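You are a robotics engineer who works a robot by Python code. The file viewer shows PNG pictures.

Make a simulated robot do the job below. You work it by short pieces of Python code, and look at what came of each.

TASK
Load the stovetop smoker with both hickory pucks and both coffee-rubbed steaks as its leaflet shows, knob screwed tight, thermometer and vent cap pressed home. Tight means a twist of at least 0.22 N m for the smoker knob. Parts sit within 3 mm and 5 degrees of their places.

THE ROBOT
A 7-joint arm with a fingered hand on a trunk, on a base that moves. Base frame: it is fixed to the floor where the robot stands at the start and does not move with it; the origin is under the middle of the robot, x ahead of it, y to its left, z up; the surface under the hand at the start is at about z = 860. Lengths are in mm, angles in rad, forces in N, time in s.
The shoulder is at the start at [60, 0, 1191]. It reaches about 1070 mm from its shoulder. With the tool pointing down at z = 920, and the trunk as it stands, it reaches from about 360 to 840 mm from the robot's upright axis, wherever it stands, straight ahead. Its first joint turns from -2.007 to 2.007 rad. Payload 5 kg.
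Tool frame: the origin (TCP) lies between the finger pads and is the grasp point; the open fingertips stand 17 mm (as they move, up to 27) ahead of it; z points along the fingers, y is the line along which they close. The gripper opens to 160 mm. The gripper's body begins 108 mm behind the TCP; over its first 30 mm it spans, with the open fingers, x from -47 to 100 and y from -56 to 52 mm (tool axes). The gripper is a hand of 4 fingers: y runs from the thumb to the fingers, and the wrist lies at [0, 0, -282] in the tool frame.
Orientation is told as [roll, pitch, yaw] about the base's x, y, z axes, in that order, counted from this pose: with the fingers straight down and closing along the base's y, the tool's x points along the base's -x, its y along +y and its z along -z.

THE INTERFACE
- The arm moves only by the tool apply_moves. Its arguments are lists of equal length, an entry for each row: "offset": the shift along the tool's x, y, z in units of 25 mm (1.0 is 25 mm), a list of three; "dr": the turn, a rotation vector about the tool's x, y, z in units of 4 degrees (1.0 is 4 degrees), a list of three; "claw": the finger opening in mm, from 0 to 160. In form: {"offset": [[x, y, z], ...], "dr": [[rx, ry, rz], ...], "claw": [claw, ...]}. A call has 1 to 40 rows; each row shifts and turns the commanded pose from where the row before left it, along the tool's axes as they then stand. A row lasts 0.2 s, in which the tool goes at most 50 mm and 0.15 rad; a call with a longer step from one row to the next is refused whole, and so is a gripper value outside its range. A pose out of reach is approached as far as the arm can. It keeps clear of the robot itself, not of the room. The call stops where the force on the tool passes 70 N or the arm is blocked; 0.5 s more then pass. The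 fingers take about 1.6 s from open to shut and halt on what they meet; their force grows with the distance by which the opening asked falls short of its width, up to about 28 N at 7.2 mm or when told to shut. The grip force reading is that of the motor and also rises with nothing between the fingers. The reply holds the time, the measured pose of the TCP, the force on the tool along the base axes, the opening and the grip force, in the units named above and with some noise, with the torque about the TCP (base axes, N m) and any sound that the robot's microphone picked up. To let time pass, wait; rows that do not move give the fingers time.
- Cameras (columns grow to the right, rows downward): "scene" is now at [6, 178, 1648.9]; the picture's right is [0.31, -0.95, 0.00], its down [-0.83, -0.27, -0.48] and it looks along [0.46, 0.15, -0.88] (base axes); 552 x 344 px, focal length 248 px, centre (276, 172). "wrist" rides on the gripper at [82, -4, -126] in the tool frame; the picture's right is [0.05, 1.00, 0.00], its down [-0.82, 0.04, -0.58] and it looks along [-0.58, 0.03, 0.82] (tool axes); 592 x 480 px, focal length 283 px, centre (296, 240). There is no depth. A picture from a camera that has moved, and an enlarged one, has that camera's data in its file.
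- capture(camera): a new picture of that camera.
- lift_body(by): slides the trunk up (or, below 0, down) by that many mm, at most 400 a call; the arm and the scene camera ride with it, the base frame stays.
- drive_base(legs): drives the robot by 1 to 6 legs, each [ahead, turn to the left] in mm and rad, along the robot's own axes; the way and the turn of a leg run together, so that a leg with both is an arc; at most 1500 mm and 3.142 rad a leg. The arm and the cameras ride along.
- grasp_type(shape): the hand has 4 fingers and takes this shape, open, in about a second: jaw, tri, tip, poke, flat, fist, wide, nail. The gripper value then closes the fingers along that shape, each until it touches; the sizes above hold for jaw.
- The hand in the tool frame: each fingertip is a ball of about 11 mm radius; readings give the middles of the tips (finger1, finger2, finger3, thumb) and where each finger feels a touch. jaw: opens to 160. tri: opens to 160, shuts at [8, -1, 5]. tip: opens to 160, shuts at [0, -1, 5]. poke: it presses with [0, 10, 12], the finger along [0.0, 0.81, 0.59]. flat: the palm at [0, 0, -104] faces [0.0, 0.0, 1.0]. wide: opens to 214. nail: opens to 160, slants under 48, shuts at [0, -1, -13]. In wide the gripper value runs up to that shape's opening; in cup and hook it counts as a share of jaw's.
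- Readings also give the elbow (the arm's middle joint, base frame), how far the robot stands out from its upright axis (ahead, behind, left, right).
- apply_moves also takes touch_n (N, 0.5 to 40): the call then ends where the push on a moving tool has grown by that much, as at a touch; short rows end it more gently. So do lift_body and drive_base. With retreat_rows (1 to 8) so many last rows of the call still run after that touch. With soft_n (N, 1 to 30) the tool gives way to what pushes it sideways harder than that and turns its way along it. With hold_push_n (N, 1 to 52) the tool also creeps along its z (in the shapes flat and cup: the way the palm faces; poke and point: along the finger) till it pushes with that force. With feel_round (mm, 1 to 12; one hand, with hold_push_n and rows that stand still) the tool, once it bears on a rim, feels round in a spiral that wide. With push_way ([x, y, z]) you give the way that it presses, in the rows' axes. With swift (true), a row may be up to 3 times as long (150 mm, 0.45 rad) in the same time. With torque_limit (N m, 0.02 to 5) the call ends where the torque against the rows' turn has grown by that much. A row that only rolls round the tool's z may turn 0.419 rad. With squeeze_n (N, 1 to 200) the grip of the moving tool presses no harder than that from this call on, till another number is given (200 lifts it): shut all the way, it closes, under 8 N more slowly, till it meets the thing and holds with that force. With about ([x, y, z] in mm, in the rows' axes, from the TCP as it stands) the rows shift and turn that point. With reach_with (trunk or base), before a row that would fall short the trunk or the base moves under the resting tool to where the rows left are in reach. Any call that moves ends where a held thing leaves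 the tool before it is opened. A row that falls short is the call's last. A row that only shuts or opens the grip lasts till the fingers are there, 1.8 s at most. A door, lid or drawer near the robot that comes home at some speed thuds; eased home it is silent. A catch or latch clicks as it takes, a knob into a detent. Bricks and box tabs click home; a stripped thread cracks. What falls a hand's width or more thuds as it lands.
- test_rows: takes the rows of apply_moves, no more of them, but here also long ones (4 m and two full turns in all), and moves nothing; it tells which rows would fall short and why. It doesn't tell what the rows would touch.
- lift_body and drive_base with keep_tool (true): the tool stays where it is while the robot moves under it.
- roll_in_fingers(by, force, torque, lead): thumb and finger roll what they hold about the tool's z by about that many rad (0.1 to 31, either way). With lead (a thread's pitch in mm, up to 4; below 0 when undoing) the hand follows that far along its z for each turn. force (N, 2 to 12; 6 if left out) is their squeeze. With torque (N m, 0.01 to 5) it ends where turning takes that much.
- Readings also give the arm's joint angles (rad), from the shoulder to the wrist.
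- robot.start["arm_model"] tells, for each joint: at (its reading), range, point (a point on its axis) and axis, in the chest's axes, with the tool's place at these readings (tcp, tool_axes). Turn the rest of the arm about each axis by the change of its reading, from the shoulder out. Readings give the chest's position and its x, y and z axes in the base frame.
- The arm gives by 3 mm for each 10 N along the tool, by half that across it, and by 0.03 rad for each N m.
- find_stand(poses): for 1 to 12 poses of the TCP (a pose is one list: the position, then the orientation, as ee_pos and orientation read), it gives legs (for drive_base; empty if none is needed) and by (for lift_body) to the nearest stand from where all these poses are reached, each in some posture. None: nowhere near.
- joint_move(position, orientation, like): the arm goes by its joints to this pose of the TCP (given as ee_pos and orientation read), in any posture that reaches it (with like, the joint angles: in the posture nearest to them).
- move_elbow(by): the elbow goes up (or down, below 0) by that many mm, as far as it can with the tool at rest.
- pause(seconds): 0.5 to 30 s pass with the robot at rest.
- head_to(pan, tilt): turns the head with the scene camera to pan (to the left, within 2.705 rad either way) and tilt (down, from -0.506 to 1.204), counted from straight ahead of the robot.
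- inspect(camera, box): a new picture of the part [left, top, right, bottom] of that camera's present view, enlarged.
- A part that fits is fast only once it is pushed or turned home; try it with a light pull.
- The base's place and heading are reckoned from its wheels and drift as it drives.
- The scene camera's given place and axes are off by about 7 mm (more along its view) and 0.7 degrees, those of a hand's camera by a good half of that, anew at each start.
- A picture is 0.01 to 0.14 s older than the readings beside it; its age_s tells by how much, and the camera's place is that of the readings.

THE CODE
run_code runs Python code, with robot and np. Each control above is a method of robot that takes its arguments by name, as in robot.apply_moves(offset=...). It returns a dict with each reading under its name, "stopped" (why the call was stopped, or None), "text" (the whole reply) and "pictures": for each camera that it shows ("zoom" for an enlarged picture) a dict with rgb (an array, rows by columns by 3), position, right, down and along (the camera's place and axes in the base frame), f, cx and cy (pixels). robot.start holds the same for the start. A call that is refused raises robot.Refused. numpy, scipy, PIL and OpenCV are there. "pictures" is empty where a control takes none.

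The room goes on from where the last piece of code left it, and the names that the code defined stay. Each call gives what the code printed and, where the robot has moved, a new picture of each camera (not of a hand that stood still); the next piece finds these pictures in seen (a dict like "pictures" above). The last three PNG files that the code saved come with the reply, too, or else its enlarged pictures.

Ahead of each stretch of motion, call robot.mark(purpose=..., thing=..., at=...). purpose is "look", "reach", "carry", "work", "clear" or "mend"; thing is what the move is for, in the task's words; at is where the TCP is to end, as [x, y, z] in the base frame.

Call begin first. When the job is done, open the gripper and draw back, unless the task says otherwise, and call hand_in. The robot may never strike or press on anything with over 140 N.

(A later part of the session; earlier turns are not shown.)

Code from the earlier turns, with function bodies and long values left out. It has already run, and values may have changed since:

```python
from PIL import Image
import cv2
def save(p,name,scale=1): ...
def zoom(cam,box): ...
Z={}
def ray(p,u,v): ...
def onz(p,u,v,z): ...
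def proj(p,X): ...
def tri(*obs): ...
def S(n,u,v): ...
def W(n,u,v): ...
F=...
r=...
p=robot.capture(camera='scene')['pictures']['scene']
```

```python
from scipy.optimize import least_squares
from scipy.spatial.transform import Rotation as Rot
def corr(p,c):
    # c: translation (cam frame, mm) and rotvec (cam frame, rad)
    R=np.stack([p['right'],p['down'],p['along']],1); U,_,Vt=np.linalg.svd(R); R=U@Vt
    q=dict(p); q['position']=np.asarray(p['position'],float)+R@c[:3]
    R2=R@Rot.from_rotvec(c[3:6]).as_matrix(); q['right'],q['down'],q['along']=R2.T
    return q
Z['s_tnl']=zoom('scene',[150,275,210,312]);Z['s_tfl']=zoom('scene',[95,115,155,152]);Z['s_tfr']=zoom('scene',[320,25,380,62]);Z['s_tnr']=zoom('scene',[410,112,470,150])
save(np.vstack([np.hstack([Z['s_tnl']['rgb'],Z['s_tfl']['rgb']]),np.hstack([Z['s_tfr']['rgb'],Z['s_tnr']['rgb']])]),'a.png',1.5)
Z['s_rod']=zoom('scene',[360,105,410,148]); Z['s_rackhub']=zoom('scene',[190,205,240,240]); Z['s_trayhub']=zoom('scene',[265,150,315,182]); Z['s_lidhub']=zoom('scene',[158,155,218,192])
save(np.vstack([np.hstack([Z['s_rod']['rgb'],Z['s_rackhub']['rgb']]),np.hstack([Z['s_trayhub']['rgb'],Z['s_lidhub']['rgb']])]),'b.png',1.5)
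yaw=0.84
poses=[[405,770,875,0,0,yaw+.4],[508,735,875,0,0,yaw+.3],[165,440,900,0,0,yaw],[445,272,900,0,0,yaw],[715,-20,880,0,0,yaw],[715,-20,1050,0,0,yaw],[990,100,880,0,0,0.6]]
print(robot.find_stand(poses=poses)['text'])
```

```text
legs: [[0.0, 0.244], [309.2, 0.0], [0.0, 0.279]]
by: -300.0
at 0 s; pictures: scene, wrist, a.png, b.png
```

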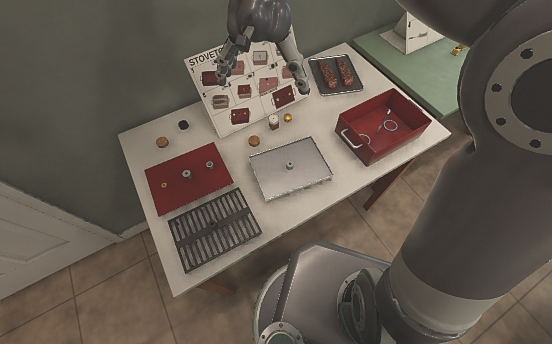

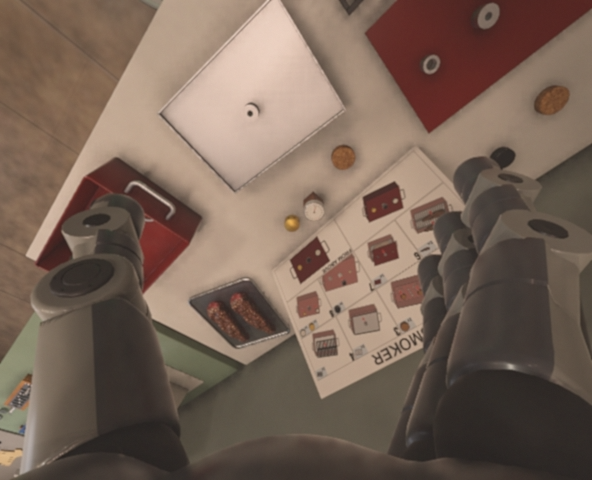

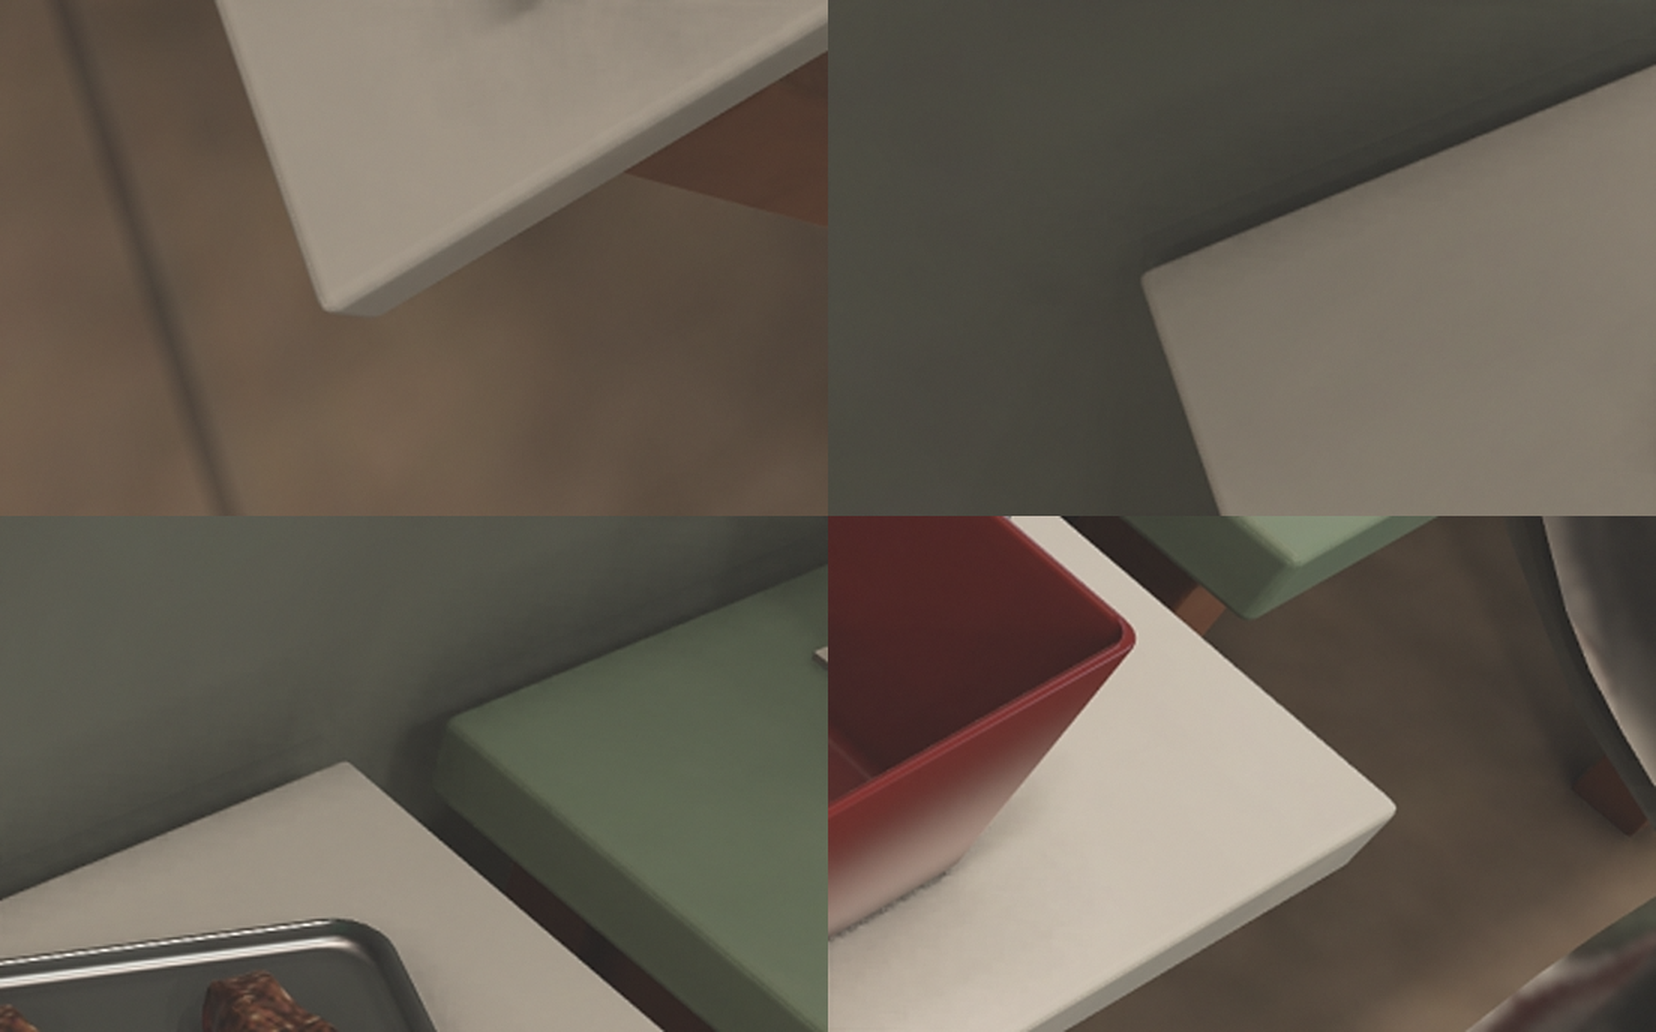

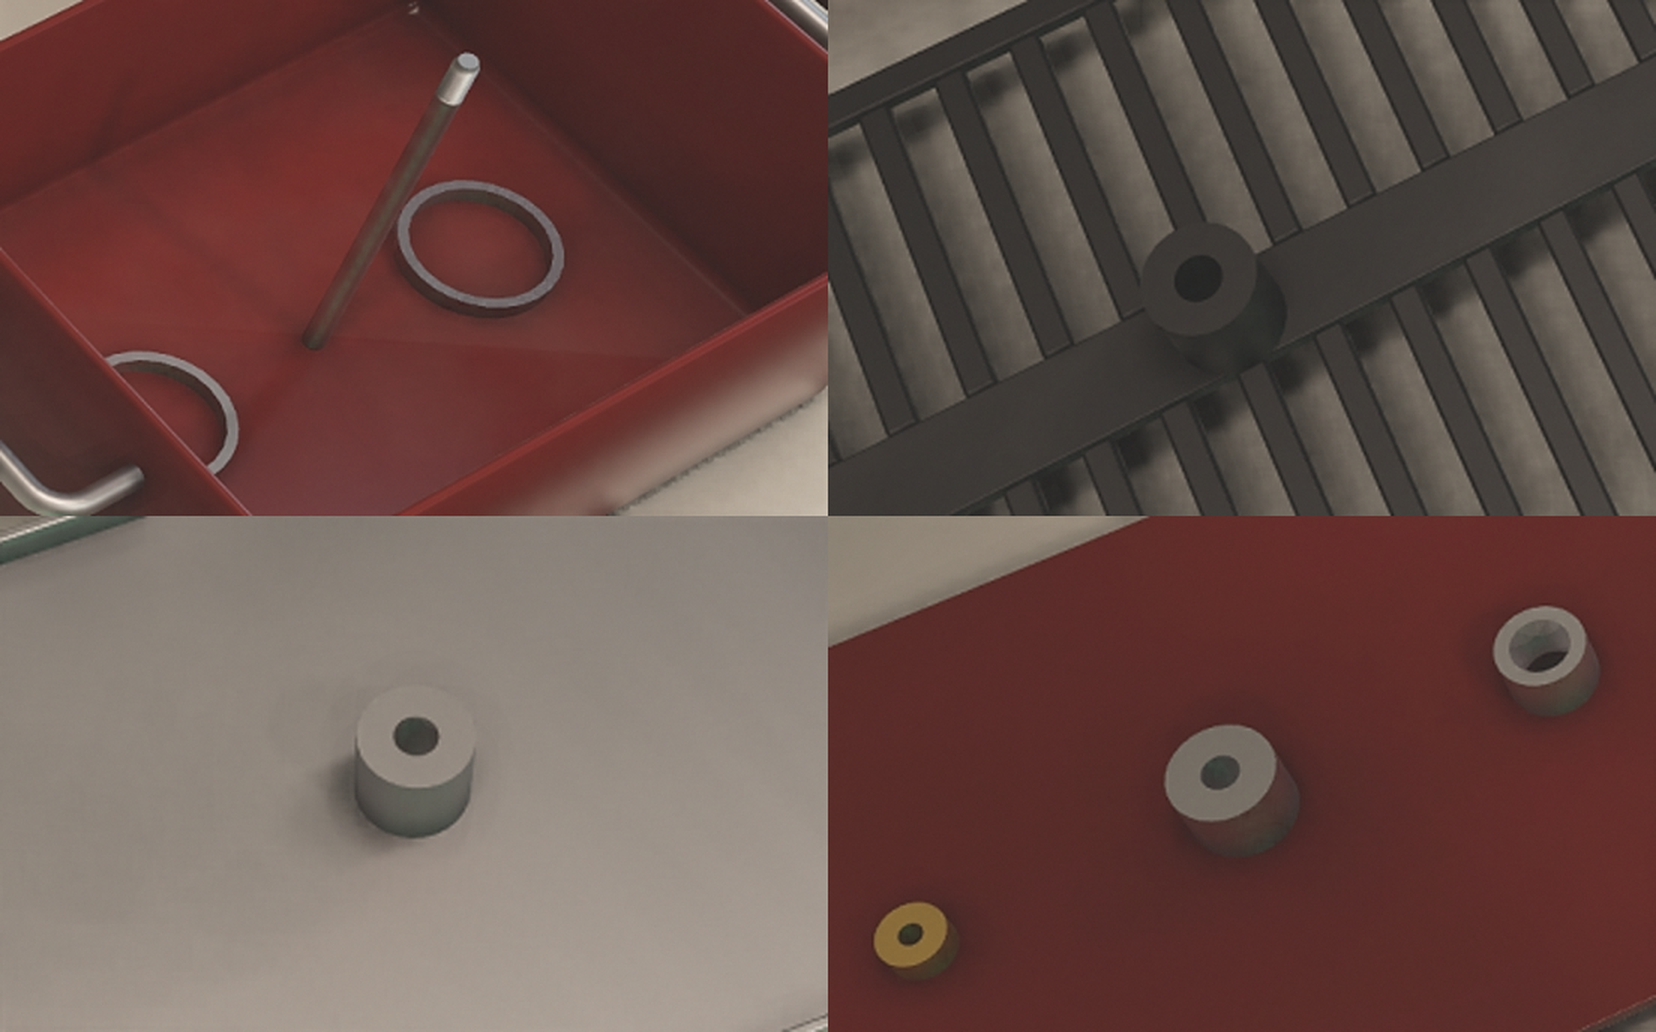

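```python
F['table near-right']=(S('s_tnr',1397,806),W('w_base',6,513))
F['table near-left']=(S('s_tnl',325,311),);F['table far-left']=(S('s_tfl',1141,274),);F['table far-right']=(S('s_tfr',347,761),)
F['tray c near-left']=(S('s_tray',1080,456),)
F['lid c far-left']=(S('s_lid',136,730),);F['lid c near-left']=(S('s_lid',224,1011),)
F['rack far-left']=(S('s_rack',997,727),);F['rack near-left']=(S('s_rack',1089,997),);F['rack near-right']=(S('s_rack',1486,787),)
F['base top far-right']=(S('s_base',461,42),)
F['tray hole']=(S('s_trayhub',416,736),W('w_tray',1314,408))
F['lid hub']=(S('s_lidhub',1220,772),W('w_lid',492,781));F['lid vent']=(S('s_lidhub',1539,645),W('w_lid',274,966))
names=list(F)
rects={'table':['table near-left','table near-right','table far-right','table far-left'],
'tray':['tray c near-left','tray c near-right','tray c far-right','tray c far-left'],
'lid':['lid c near-left','lid c near-right','lid c far-right','lid c far-left'],
'rack':['rack near-left','rack near-right','rack far-right','rack far-left'],
'base':['base top near-left','base top near-right','base top far-right','base top far-left']}
def isw(p): return p['rgb'].shape[0]==480
def res(x):
    cs,cw=x[:6],x[6:12];P=dict(zip(names,x[12:].reshape(-1,3)));r=[]
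    r+=list(cs/[5,5,9,.009,.009,.009])+list(cw/[3,3,5,.005,.005,.005])
    for k in names:
        for p,u,v in F[k]:
            q=corr(p,cw if isw(p) else cs); e=(proj(q,P[k])-[u,v])/q['f']*np.linalg.norm(P[k]-q['position'])
            r+=list(e/(1.5 if 'base' in k else .7))
    for k,ns in rects.items():
        a,b,c,d=[P[n] for n in ns]
        r+=list((a+c-b-d)/.3)+[(a[2]-b[2])/.3,(a[2]-d[2])/.3,(np.linalg.norm(a-c)-np.linalg.norm(b-d))/.5]
    zt=P['table near-left'][2]
    r+=[(zt-860)/6,(P['therm block'][2]-zt)/.5,(P['base bot near-left'][2]-zt-1)/1.5,(P['base bot far-left'][2]-zt-1)/1.5,(P['puck1'][2]-P['puck2'][2])/.3]
    r+=list((P['tray hole']-(P['tray c near-left']+P['tray c far-right'])/2)[:2]/.5)+list((P['lid hub']-(P['lid c near-left']+P['lid c far-right'])/2)[:2]/.5)
    r+=list((P['base bot near-left']-P['base top near-left'])[:2]/1.5)+list((P['base bot far-left']-P['base top far-left'])[:2]/1.5)
    r+=[(P['rack far-right'][2]-zt-15)/15]
    return np.array(r)
x0=np.r_[np.zeros(12),np.concatenate([onz(*F[k][0],950 if 'top' in k else 870) for k in names])]
s=least_squares(res,x0,x_scale=np.r_[[1,1,1,.001,.001,.001]*2,np.ones(len(x0)-12)]); print(s.cost,len(s.fun),len(x0))
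cs,cw=s.x[:6].copy(),s.x[6:12].copy(); print(cs[:3],np.degrees(cs[3:]),cw[:3],np.degrees(cw[3:]))
P0=dict(zip(names,s.x[12:].reshape(-1,3)))
for k in names: print(k,P0[k])
for k,ns in rects.items():
    a,b,c,d=[P0[n] for n in ns]; print(k,'L',np.linalg.norm(a-b),'W',np.linalg.norm(a-d),'ang',np.degrees(np.arctan2(*(b-a)[1::-1])),'ctr',(a+c)/2)
```

```text
11.803399391340587 160 105
[-1.47  2.05 -1.05] [ 0.09 -0.65 -0.11] [-0.33  0.42  2.27] [-0.05 -0.12  0.03]
tray hole [437.65 276.94 908.15]
tray c far-left [427.06 430.16 895.07]
tray c far-right [586.64 239.03 894.94]
tray c near-right [448.49 123.52 895.09]
lid hub [297.62 610.66 893.04]
lid vent [358.02 552.14 889.24]
lid c far-right [461.96 588.71 871.67]
lid c near-right [325.08 447.   871.67]
puck1 [512.44 442.14 880.5 ]
therm [609.23 394.97 914.43]
therm block [589.56 393.52 862.73]
cap [660.36 353.09 886.66]
puck2 [398.07 774.7  880.51]
knob [494.02 731.66 891.57]
base top near-left [537.03  13.44 958.93]
base top far-left [664.38 158.26 958.97]
base top near-right [ 731.79 -157.79  958.92]
base bot near-left [537.46  13.25 863.71]
base bot far-left [663.91 158.08 863.37]
table near-right [ 792.06 -279.23  862.74]
rack far-right [306.06 417.87 889.91]
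table near-left [-60.67 470.69 862.71]
table far-left [381.49 973.33 862.69]
table far-right [1234.18  223.43  862.73]
tray c near-left [288.74 314.66 895.11]
lid c far-left [270.14 774.18 871.75]
lid c near-left [133.31 632.46 871.72]
rack far-left [126.99 587.28 889.93]
rack near-left [  6.36 459.64 889.91]
rack near-right [185.39 290.26 889.9 ]
base top far-right [859.16 -12.98 959.01]
table L 1135.5688982520132 W 669.4419655630126 ang -41.329627675929785 ctr [586.76 347.06 862.72]
tray L 249.1073470854628 W 180.20446670379215 ang -50.11305384320591 ctr [437.69 276.85 895.03]
lid L 266.77916154157043 W 196.999763029477 ang -44.04130561343103 ctr [297.64 610.58 871.7 ]
rack L 246.4590273779261 W 175.6258119355987 ang -43.41332583079307 ctr [156.21 438.76 889.91]
base L 259.3219083659602 W 192.85352724379814 ang -41.32201201660058 ctr [698.1    0.23 958.97]
at 0 s; pictures: none, as the robot has not moved
```

```python
def C(p): return corr(p,cw if isw(p) else cs)
def Sz(n,u,v,z): p,u,v=S(n,u,v); return onz(C(p),u,v,z)
def Wz(n,u,v,z): p,u,v=W(n,u,v); return onz(C(p),u,v,z)
def vert(p,u,v,xy):
    o,d=ray(p,u,v); t=((np.array(xy)-o[:2])@d[:2])/(d[:2]@d[:2]); X=o+t*d; return X[2],np.linalg.norm(X[:2]-xy)
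def circ(pts):
    pts=np.array(pts)[:,:2];A=np.c_[2*pts,np.ones(len(pts))];s=np.linalg.lstsq(A,(pts**2).sum(1),rcond=None)[0];return s[:2],2*np.sqrt(s[2]+s[:2]@s[:2])
zt=862.7
print('rod foot',Sz('s_rod',314,341,zt+3))
p,u,v=S('s_rod',468,62); print('rod top',vert(C(p),u,v,[698.1,0.2]))
p,u,v=S('s_rod',450,97); print('thread start',vert(C(p),u,v,[698.1,0.2]))
print('rod dia',np.linalg.norm(Sz('s_rod',438,93,985)-Sz('s_rod',463,102,985)))
for z in (870,872):
  print('ring outer',circ([Sz('s_rod',u,v,z) for u,v in [(398,236),(470,181),(564,254),(492,308),(430,286),(535,201)]]))
  print('ring inner',circ([Sz('s_rod',u,v,z) for u,v in [(410,237),(470,190),(552,252),(492,298)]]))
  print('ring2 outer',circ([Sz('s_rod',u,v,z) for u,v in [(106,357),(145,352),(200,369),(239,425),(219,472)]]))
print('tray hub',circ([Sz('s_trayhub',u,v,908) for u,v in [(357,737),(416,686),(475,737),(416,787)]]),circ([Sz('s_trayhub',u,v,908) for u,v in [(393,736),(416,717),(438,736),(416,755)]]))
p,u,v=S('s_trayhub',413,838); print('tray hub foot',vert(C(p),u,v,P0['tray hole'][:2]-12*np.array([.975,.22])))
print('lid hub',circ([Sz('s_lidhub',u,v,893) for u,v in [(1165,780),(1230,725),(1276,765),(1210,821)]]),circ([Sz('s_lidhub',u,v,893) for u,v in [(1200,775),(1223,755),(1240,769),(1217,790)]]))
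print('vent',circ([Sz('s_lidhub',u,v,889) for u,v in [(1493,651),(1546,606),(1586,640),(1533,686)]]),circ([Sz('s_lidhub',u,v,889) for u,v in [(1509,650),(1543,619),(1571,641),(1536,672)]]))
for z in (880,883): print('grommet',circ([Sz('s_lidhub',u,v,z) for u,v in [(874,941),(918,902),(947,927),(903,967)]]),circ([Sz('s_lidhub',u,v,z) for u,v in [(898,936),(913,923),(923,932),(908,945)]]))
p,u,v=S('s_rackhub',1198,278); print('rack hub top',vert(C(p),u,v,[156.2,438.8]))
print('rack hub',circ([Sz('s_rackhub',u,v,910) for u,v in [(1140,285),(1208,222),(1257,270),(1190,335)]]),circ([Sz('s_rackhub',u,v,910) for u,v in [(1174,282),(1202,255),(1222,275),(1194,302)]]))
print('puck',circ([Wz('w_small',u,v,880.5) for u,v in [(1413,882),(1494,802),(1575,878),(1490,960)]]))
print('therm',circ([Wz('w_small',u,v,914) for u,v in [(1222,1248),(1293,1187),(1362,1248),(1292,1311)]]))
print('cap',circ([Wz('w_small',u,v,884) for u,v in [(1088,1340),(1140,1294),(1193,1340),(1140,1384)]]))
print('knob',circ([Sz('s_small2',u,v,891) for u,v in [(464,665),(530,614),(587,650),(517,697)]]))
for n,a,b in [('s1 thick',(370,372),(425,222)),('s1 thin',(253,121),(680,502)),('s2 thick',(528,348),(252,290)),('s2 thin',(430,99),(487,563))]:
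    print(n,Sz('s_steak',*a,878),Wz('w_steak',*b,878))
print('steak tray',[Sz('s_steak',u,v,876) for u,v in [(152,103),(515,58),(682,390),(275,455)]])
print('leaflet',[onz(C(robot.start['pictures']['scene']),u/3,v/3,863) for u,v in [(665,414),(922,293)]])
```

```text
rod foot [699.46  -0.35 865.7 ]
rod top (np.float64(996.7641976369462), np.float64(0.1466689068340581))
thread start (np.float64(982.3882659941186), np.float64(0.21656458218984614))
rod dia 7.381747559989316
ring outer (array([753.62, -46.82]), np.float64(54.392967465936174))
ring inner (array([753.4 , -46.61]), np.float64(45.838089911803884))
ring2 outer (array([648.29,  45.51]), np.float64(54.15903222673432))
ring outer (array([751.7 , -46.24]), np.float64(54.25328807389712))
ring inner (array([751.47, -46.03]), np.float64(45.72037917032908))
ring2 outer (array([646.63,  45.86]), np.float64(54.0199535728638))
tray hub (array([437.6 , 277.24]), np.float64(25.356827764984804)) (array([437.62, 277.35]), np.float64(9.607169487018947))
tray hub foot (np.float64(884.7805308895655), np.float64(0.8364295177365842))
lid hub (array([297.4 , 610.81]), np.float64(27.613550961749343)) (array([297.4 , 610.97]), np.float64(10.012602502202428))
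vent (array([357.98, 552.33]), np.float64(23.973779187240613)) (array([358.12, 552.26]), np.float64(15.941360501916254))
grommet (array([237.15, 670.15]), np.float64(17.979797281057955)) (array([237.23, 670.21]), np.float64(6.123851236680402))
grommet (array([236.24, 668.23]), np.float64(17.909639149647873)) (array([236.32, 668.29]), np.float64(6.09995564111319))
rack hub top (np.float64(919.0977591578446), np.float64(0.41118458301799515))
rack hub (array([157.77, 442.14]), np.float64(24.047570916106704)) (array([157.66, 442.21]), np.float64(9.935540667643576))
puck (array([512.71, 442.06]), np.float64(43.43968061121663))
therm (array([609.54, 394.42]), np.float64(39.93950290699331))
cap (array([660.68, 353.34]), np.float64(32.80747222688815))
knob (array([493.82, 730.59]), np.float64(37.39271959980786))
s1 thick [884.32 221.97 878.  ] [880.6 221.6 878. ]
s1 thin [1038.15  313.46  878.  ] [1031.54  310.71  878.  ]
s2 thick [921.62 156.28 878.  ] [918.54 157.3  878.  ]
s2 thin [1080.74  233.93  878.  ] [1074.74  233.2   878.  ]
steak tray [array([1038.97,  364.71,  876.  ]), array([1127.51,  199.75,  876.  ]), array([918.29,  84.84, 876.  ]), array([822.25, 251.43, 876.  ])]
leaflet [array([493.52, 572.06, 863.  ]), array([805.54, 307.91, 863.  ])]
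at 0 s; pictures: none, as the robot has not moved
```

```python
from PIL import ImageDraw
TA=np.radians(-41.33); U=np.array([np.cos(TA),np.sin(TA),0]); Wv=np.array([-np.sin(TA),np.cos(TA),0])
def arcs(legs,n=10):
    x=np.zeros(3);out=[]
    for L,t in legs:
        for i in range(n):
            h=x[2]+t/n/2; x=x+[L/n*np.cos(h),L/n*np.sin(h),t/n]; out.append(x)
    return np.array(out)
goal=170*U+125*Wv
s=least_squares(lambda v:arcs([[v[0],v[1]],[v[0],0.85-v[1]]])[-1][:2]-goal[:2],[110,-.4]); legs=[[s.x[0],s.x[1]],[s.x[0],0.85-s.x[1]]]; print(goal,legs)
ps=C(robot.start['pictures']['scene']);pw=C(robot.start['pictures']['wrist'])
for z in (1090,1040,990): print(z,[onz(ps,u/3,v/3,z) for u,v in [(945,725),(885,755),(1175,792),(820,960)]])
ims=[]
for p in (ps,pw):
    im=Image.fromarray(p['rgb']).resize((p['rgb'].shape[1]*2,p['rgb'].shape[0]*2),Image.LANCZOS);d=ImageDraw.Draw(im)
    for R,z,c in [(345,0,'yellow'),(302,250,'cyan')]:
        for a in np.linspace(0,6.28,120):
            X=goal+[R*np.cos(a),R*np.sin(a),z]
            u,v=proj(p,X)*2; d.ellipse([u-2,v-2,u+2,v+2],fill=c)
    ims.append(im)
ims[0].save('a.png');ims[1].save('b.png')
tr=arcs(legs); print(max((np.array([x+c[0]*np.cos(h)-c[1]*np.sin(h),y+c[0]*np.sin(h)+c[1]*np.cos(h),0])@Wv) for x,y,h in tr for c in [(160,150),(160,-150)]))
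```

```text
[210.21 -18.4    0.  ] [[np.float64(113.41514796668194), np.float64(-0.5840648606397535)], [np.float64(113.41514796668194), np.float64(1.4340648606397535)]]
1090 [array([ 154.46,  142.48, 1090.  ]), array([ 119.89,  178.68, 1090.  ]), array([ 159.42,  -23.47, 1090.  ]), array([ -16.43,  182.79, 1090.  ])]
1040 [array([ 167.98,  139.24, 1040.  ]), array([ 130.31,  178.68, 1040.  ]), array([ 173.38,  -41.56, 1040.  ]), array([ -18.2 ,  183.15, 1040.  ])]
990 [array([181.5, 136. , 990. ]), array([140.74, 178.68, 990.  ]), array([187.34, -59.64, 990.  ]), array([-19.97, 183.52, 990.  ])]
299.9253776421505
at 0 s; pictures: a.png, b.png
```

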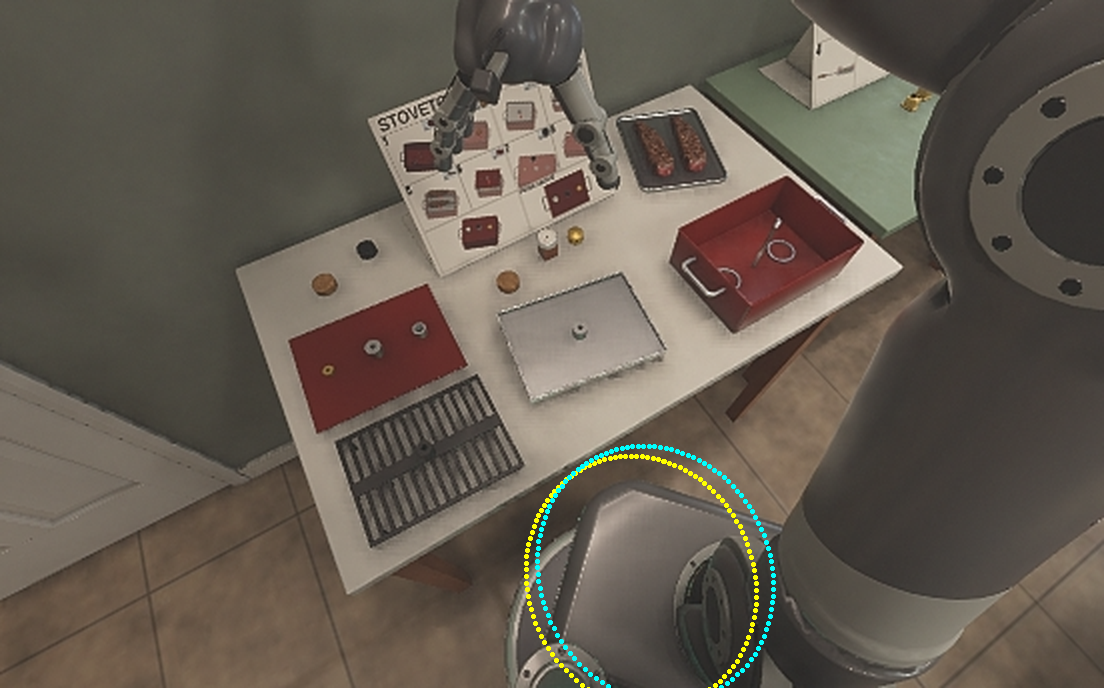

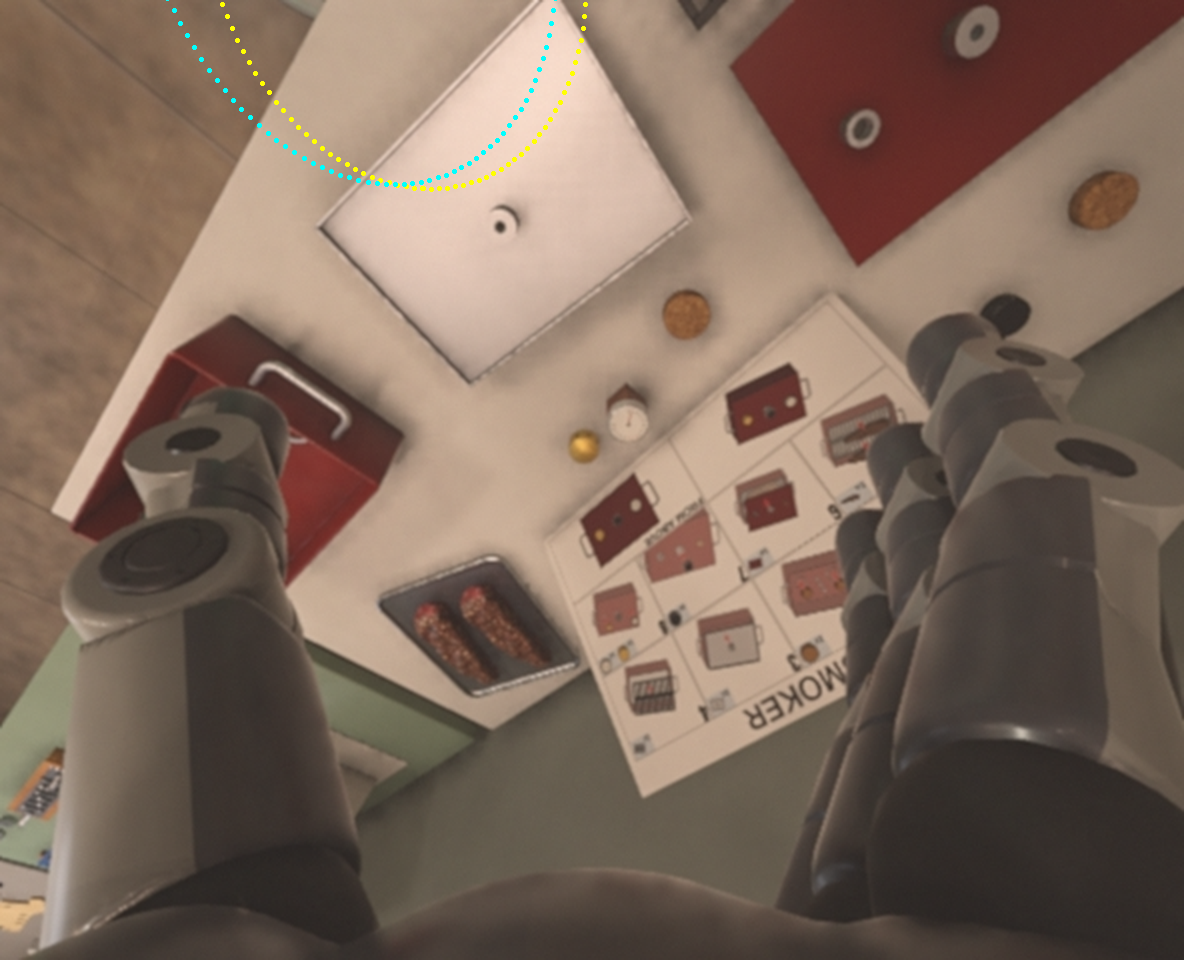

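```python
goal=170*U+120*Wv
s=least_squares(lambda v:arcs([[v[0],v[1]],[v[0],0.85-v[1]]])[-1][:2]-goal[:2],[110,-.4]); legs=[[float(s.x[0]),float(s.x[1])],[float(s.x[0]),float(0.85-s.x[1])]]
robot.mark(purpose='reach',thing='hickory puck',at=[180,525,1270])
r=robot.drive_base(legs=legs); print(r['text'])
r=robot.head_to(pan=-0.3,tilt=1.0); print(r['text'])
```

```text
time: 5.6
ee_pos: [222.3, 521.2, 1270.4]
orientation: [0.0, 0.0, 0.849]
ft_force: [0.2, 0.1, 0.1]
torque: [0.0, -0.02, 0.01]
grip_width: 160.1
finger_force: 0.1
shape: jaw
fingertips: [[30.4, 90.0, 6.3], [0.0, 89.8, 5.6], [-30.4, 89.1, 6.2], [-0.3, -92.0, 3.7]]
joint angles: [-0.276, 0.202, 0.586, 1.532, -0.644, 1.731, -1.234]
elbow: [274.0, 132.3, 1560.5]
trunk travel left (down, up): [-800.0, 190.0]
robot x, y, heading: [202.8, -25.8, 0.85]
stands out: [477.0, 302.0, 452.0, 345.0]
chest position: [207.4, -24.9, 1190.8]
chest axes: [[0.6612, 0.7502, 0.0001], [-0.7502, 0.6612, -0.0003], [-0.0003, 0.0001, 1.0]]
head pan, tilt: [0.312, 1.066]
time: 7.0
ee_pos: [222.6, 521.2, 1270.4]
orientation: [0.0, 0.0, 0.849]
ft_force: [0.0, 0.4, 0.2]
torque: [-0.01, -0.01, 0.0]
grip_width: 160.1
finger_force: 0.1
shape: jaw
fingertips: [[30.4, 90.0, 6.3], [0.0, 89.8, 5.6], [-30.4, 89.1, 6.2], [-0.3, -92.0, 3.7]]
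joint angles: [-0.276, 0.202, 0.586, 1.532, -0.642, 1.731, -1.236]
elbow: [274.0, 132.3, 1560.5]
trunk travel left (down, up): [-800.0, 190.0]
robot x, y, heading: [202.8, -25.8, 0.85]
stands out: [478.0, 302.0, 452.0, 345.0]
chest position: [207.6, -24.9, 1190.8]
chest axes: [[0.6613, 0.7502, 0.0], [-0.7502, 0.6613, -0.0002], [-0.0001, 0.0001, 1.0]]
head pan, tilt: [-0.302, 1.0]
at 7 s; pictures: scene, wrist
```

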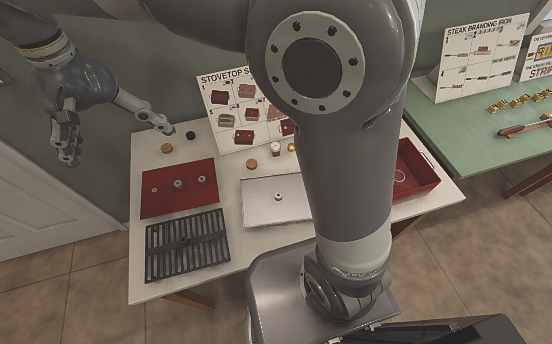

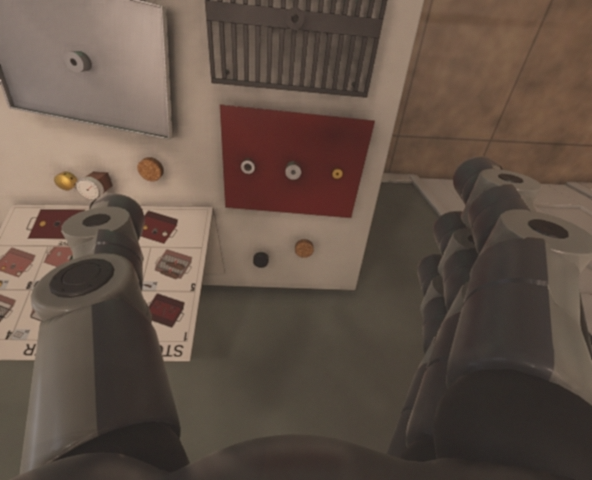

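```python
from scipy import ndimage as ndi
def zoom_at(cam,X,half_mm,full=None):
    full=full or robot.capture(camera=cam)['pictures'][cam]
    q=C(full); u,v=proj(q,X); d=np.linalg.norm(X-q['position'])
    pts=np.array([proj(q,np.array(X)+[a*half_mm,b*half_mm,0]) for a,b in [(1,0),(0,1),(-1,0),(0,-1),(.7,.7),(-.7,.7),(.7,-.7),(-.7,-.7)]])
    H,Wd=full['rgb'].shape[:2]
    hw=max(np.abs(pts[:,0]-u).max(),Wd/13);hh=max(np.abs(pts[:,1]-v).max(),H/13)
    box=[max(0,u-hw),max(0,v-hh),min(Wd,u+hw),min(H,v+hh)]
    return zoom(cam,[int(round(b)) for b in box])
def rect(p,X,half,res_=0.1,ax=None,cal=True):
    q=C(p) if cal else p; n=int(round(half/res_)); g=np.arange(-n,n+1)*res_
    e1,e2=ax if ax is not None else (np.array([1.,0,0]),np.array([0,1.,0]))
    G=np.array(X,float)+g[None,:,None]*e1-g[:,None,None]*e2
    uv=proj(q,G)-0.5
    return cv2.remap(p['rgb'],uv[...,0].astype(np.float32),uv[...,1].astype(np.float32),cv2.INTER_CUBIC),n
THUMBS=[]
def fitc(p,X,r,search=5,pol=0,arc=None,label='',tol=0.8,fixr=False):
    # horizontal circle; pol>0: brighter outside; arc=(centre_angle,half) in base frame
    X=np.array(X,float);half=r+search+3;rs=max(0.08,half/150)
    im,n=rect(p,X,half,rs); g=ndi.gaussian_filter(im.astype(float),(0.25/rs,0.25/rs,0))
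    gy,gx=np.gradient(g,axis=(0,1))
    th=np.linspace(0,2*np.pi,96,endpoint=False)
    if arc is not None: th=arc[0]+np.linspace(-arc[1],arc[1],96)
    dx,dy=np.cos(th),-np.sin(th)
    def G(xs,ys):
        o=[]
        for c in range(3):
            o.append(ndi.map_coordinates(gx[...,c],[ys,xs],order=1)*dx+ndi.map_coordinates(gy[...,c],[ys,xs],order=1)*dy)
        o=np.array(o)
        return np.linalg.norm(o,axis=0) if pol==0 else np.maximum(pol*o.sum(0),0)
    o=np.arange(-search,search+.01,max(.25,search/25))/rs; OX,OY=np.meshgrid(o,o)
    sc=np.sqrt(G(n+OX[...,None]+dx*r/rs,n+OY[...,None]+dy*r/rs)).mean(-1); i=np.unravel_index(sc.argmax(),sc.shape)
    c=np.array([n+OX[i],n+OY[i]]);R=r/rs
    for it,t in enumerate((tol,tol*.7)):
        ts=np.arange(-t,t+.01,.04)/rs
        v=G(c[0]+(R+ts[:,None])*dx,c[1]+(R+ts[:,None])*dy); k=v.argmax(0); wt=np.sqrt(v.max(0)/(v.max(0).mean()+1e-9))*((k>0)&(k<len(ts)-1))
        px,py=c[0]+(R+ts[k])*dx,c[1]+(R+ts[k])*dy
        s=least_squares(lambda a:np.r_[wt*(np.hypot(px-a[0],py-a[1])-a[2])*rs,(a[2]*rs-r)*(30 if fixr else .01)],[*c,R],loss='cauchy',f_scale=.12); c,R=s.x[:2],s.x[2]
    Y=X+[(c[0]-n)*rs,-(c[1]-n)*rs,0]
    t=cv2.resize(im,(300,300),interpolation=cv2.INTER_CUBIC);k=300/im.shape[0]
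    for a in th[::3]: cv2.circle(t,(int(round(((c[0]+.5+R*np.cos(a))*k-.5)*16)),int(round(((c[1]+.5-R*np.sin(a))*k-.5)*16))),14,(0,255,0),-1,cv2.LINE_AA,4)
    cv2.putText(t,label,(3,14),0,.5,(0,255,255),1);THUMBS.append(t)
    u,v=proj(C(p),Y)
    return Y,2*R*rs,(p,u,v)
def show(name='t.png',cols=5):
    global THUMBS
    T=THUMBS+[THUMBS[0]*0]*((-len(THUMBS))%cols if len(THUMBS)>cols else 0)
    Image.fromarray(np.vstack([np.hstack(T[i:i+cols]) for i in range(0,len(T),cols)])).save(name);THUMBS=[]
# landmarks: position, radius, polarity
LM={'tray hole':[P0['tray hole'].copy(),4.9,1],'lid hub':[P0['lid hub'].copy(),13.9,-1],'lid vent':[P0['lid vent'].copy(),12,-1],'grommet':[np.array([237,669.3,881]),9,-1],
'therm':[P0['therm'].copy(),1.8,1],'puck1':[P0['puck1'].copy(),21.7,0],'puck2':[P0['puck2'].copy(),21.7,0],'rack hole':[np.array([156.2,438.8,919]),4.9,1],'knob':[P0['knob'].copy(),18.5,0],'rod':[np.array([698.6,0,997]),2.7,0]}
OBS=[] # (view id, epoch, name, (p,u,v))
def observe(vid,cam,ns,search=5,pics=None,ep=1):
    full=None if pics else robot.capture(camera=cam)['pictures'][cam]
    for i,k in enumerate(ns):
        X,r,pol=LM[k]; p=pics[i] if pics else zoom_at(cam,X,r+search+3,full)
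        Y,d,o=fitc(p,X,r,search,pol,label=vid+' '+k); print(vid,k,Y,round(d,2),'shift',(Y-X)[:2])
        OBS[:]=[a for a in OBS if not(a[0]==vid and a[2]==k)]; OBS.append((vid,ep,k,o))
observe('s0','scene',['tray hole','lid hub','lid vent','grommet','therm','puck1','puck2','rack hole','knob'],3,[Z[k] for k in ['s_trayhub','s_lidhub','s_lidhub','s_lidhub','s_small','s_small','s_small2','s_rackhub','s_small2']],0)
observe('w0','wrist',['tray hole','lid hub','lid vent','therm','puck1','puck2'],3,[Z[k] for k in ['w_tray','w_lid','w_lid','w_small','w_small','w_small2']],0)
show('a.png')
observe('s1','scene',['tray hole','lid hub','lid vent','grommet','therm','puck1','puck2','rack hole','knob'],10)
observe('w1','wrist',['tray hole','lid hub','lid vent','grommet','therm','puck1','puck2','rack hole','knob'],10)
show('b.png')
```

```text
s0 tray hole [437.5  277.15 908.15] 9.75 shift [-0.15  0.2 ]
s0 lid hub [297.35 610.83 893.04] 27.7 shift [-0.27  0.17]
s0 lid vent [357.85 552.15 889.24] 23.78 shift [-0.17  0.01]
s0 grommet [236.82 669.48 881.  ] 17.84 shift [-0.18  0.18]
s0 therm [609.21 395.04 914.43] 3.62 shift [-0.03  0.06]
s0 puck1 [512.13 442.37 880.5 ] 43.07 shift [-0.31  0.23]
s0 puck2 [398.09 775.6  880.51] 43.23 shift [0.02 0.9 ]
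s0 rack hole [155.78 438.91 919.  ] 9.82 shift [-0.42  0.11]
s0 knob [491.87 731.44 891.57] 37.33 shift [-2.15 -0.22]
w0 tray hole [438.09 277.05 908.15] 9.1 shift [0.44 0.11]
w0 lid hub [297.97 610.76 893.04] 27.95 shift [0.35 0.1 ]
w0 lid vent [358.47 552.06 889.24] 24.1 shift [ 0.44 -0.07]
w0 therm [609.61 394.79 914.43] 3.27 shift [ 0.37 -0.18]
w0 puck1 [512.92 442.28 880.5 ] 43.0 shift [0.48 0.14]
w0 puck2 [399.11 774.9  880.51] 43.11 shift [1.04 0.2 ]
s1 tray hole [441.5  276.07 908.15] 9.71 shift [ 3.86 -0.87]
s1 lid hub [301.07 609.67 893.04] 27.74 shift [ 3.45 -0.98]
s1 lid vent [361.63 550.98 889.24] 23.79 shift [ 3.61 -1.15]
s1 grommet [240.46 668.29 881.  ] 17.84 shift [ 3.46 -1.01]
s1 therm [613.23 393.95 914.43] 3.58 shift [ 4.   -1.03]
s1 puck1 [516.14 441.13 880.5 ] 43.23 shift [ 3.7  -1.01]
s1 puck2 [401.7  774.35 880.51] 43.25 shift [ 3.63 -0.35]
s1 rack hole [159.38 437.6  919.  ] 9.81 shift [ 3.18 -1.2 ]
s1 knob [496.68 729.46 891.57] 37.03 shift [ 2.66 -2.2 ]
w1 tray hole [440.9  278.4  908.15] 9.73 shift [3.26 1.46]
w1 lid hub [300.65 611.9  893.04] 27.74 shift [3.03 1.25]
w1 lid vent [361.09 553.3  889.24] 23.84 shift [3.07 1.16]
w1 grommet [240.2  670.46 881.  ] 17.89 shift [3.2  1.16]
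w1 therm [612.23 396.24 914.43] 3.52 shift [2.99 1.27]
w1 puck1 [515.18 443.97 880.5 ] 42.96 shift [2.74 1.83]
w1 puck2 [401.07 776.47 880.51] 43.09 shift [3.   1.77]
w1 rack hole [158.93 439.75 919.  ] 9.81 shift [2.73 0.95]
w1 knob [494.78 733.24 891.57] 36.57 shift [0.76 1.58]
at 7 s; pictures: a.png, b.png
```

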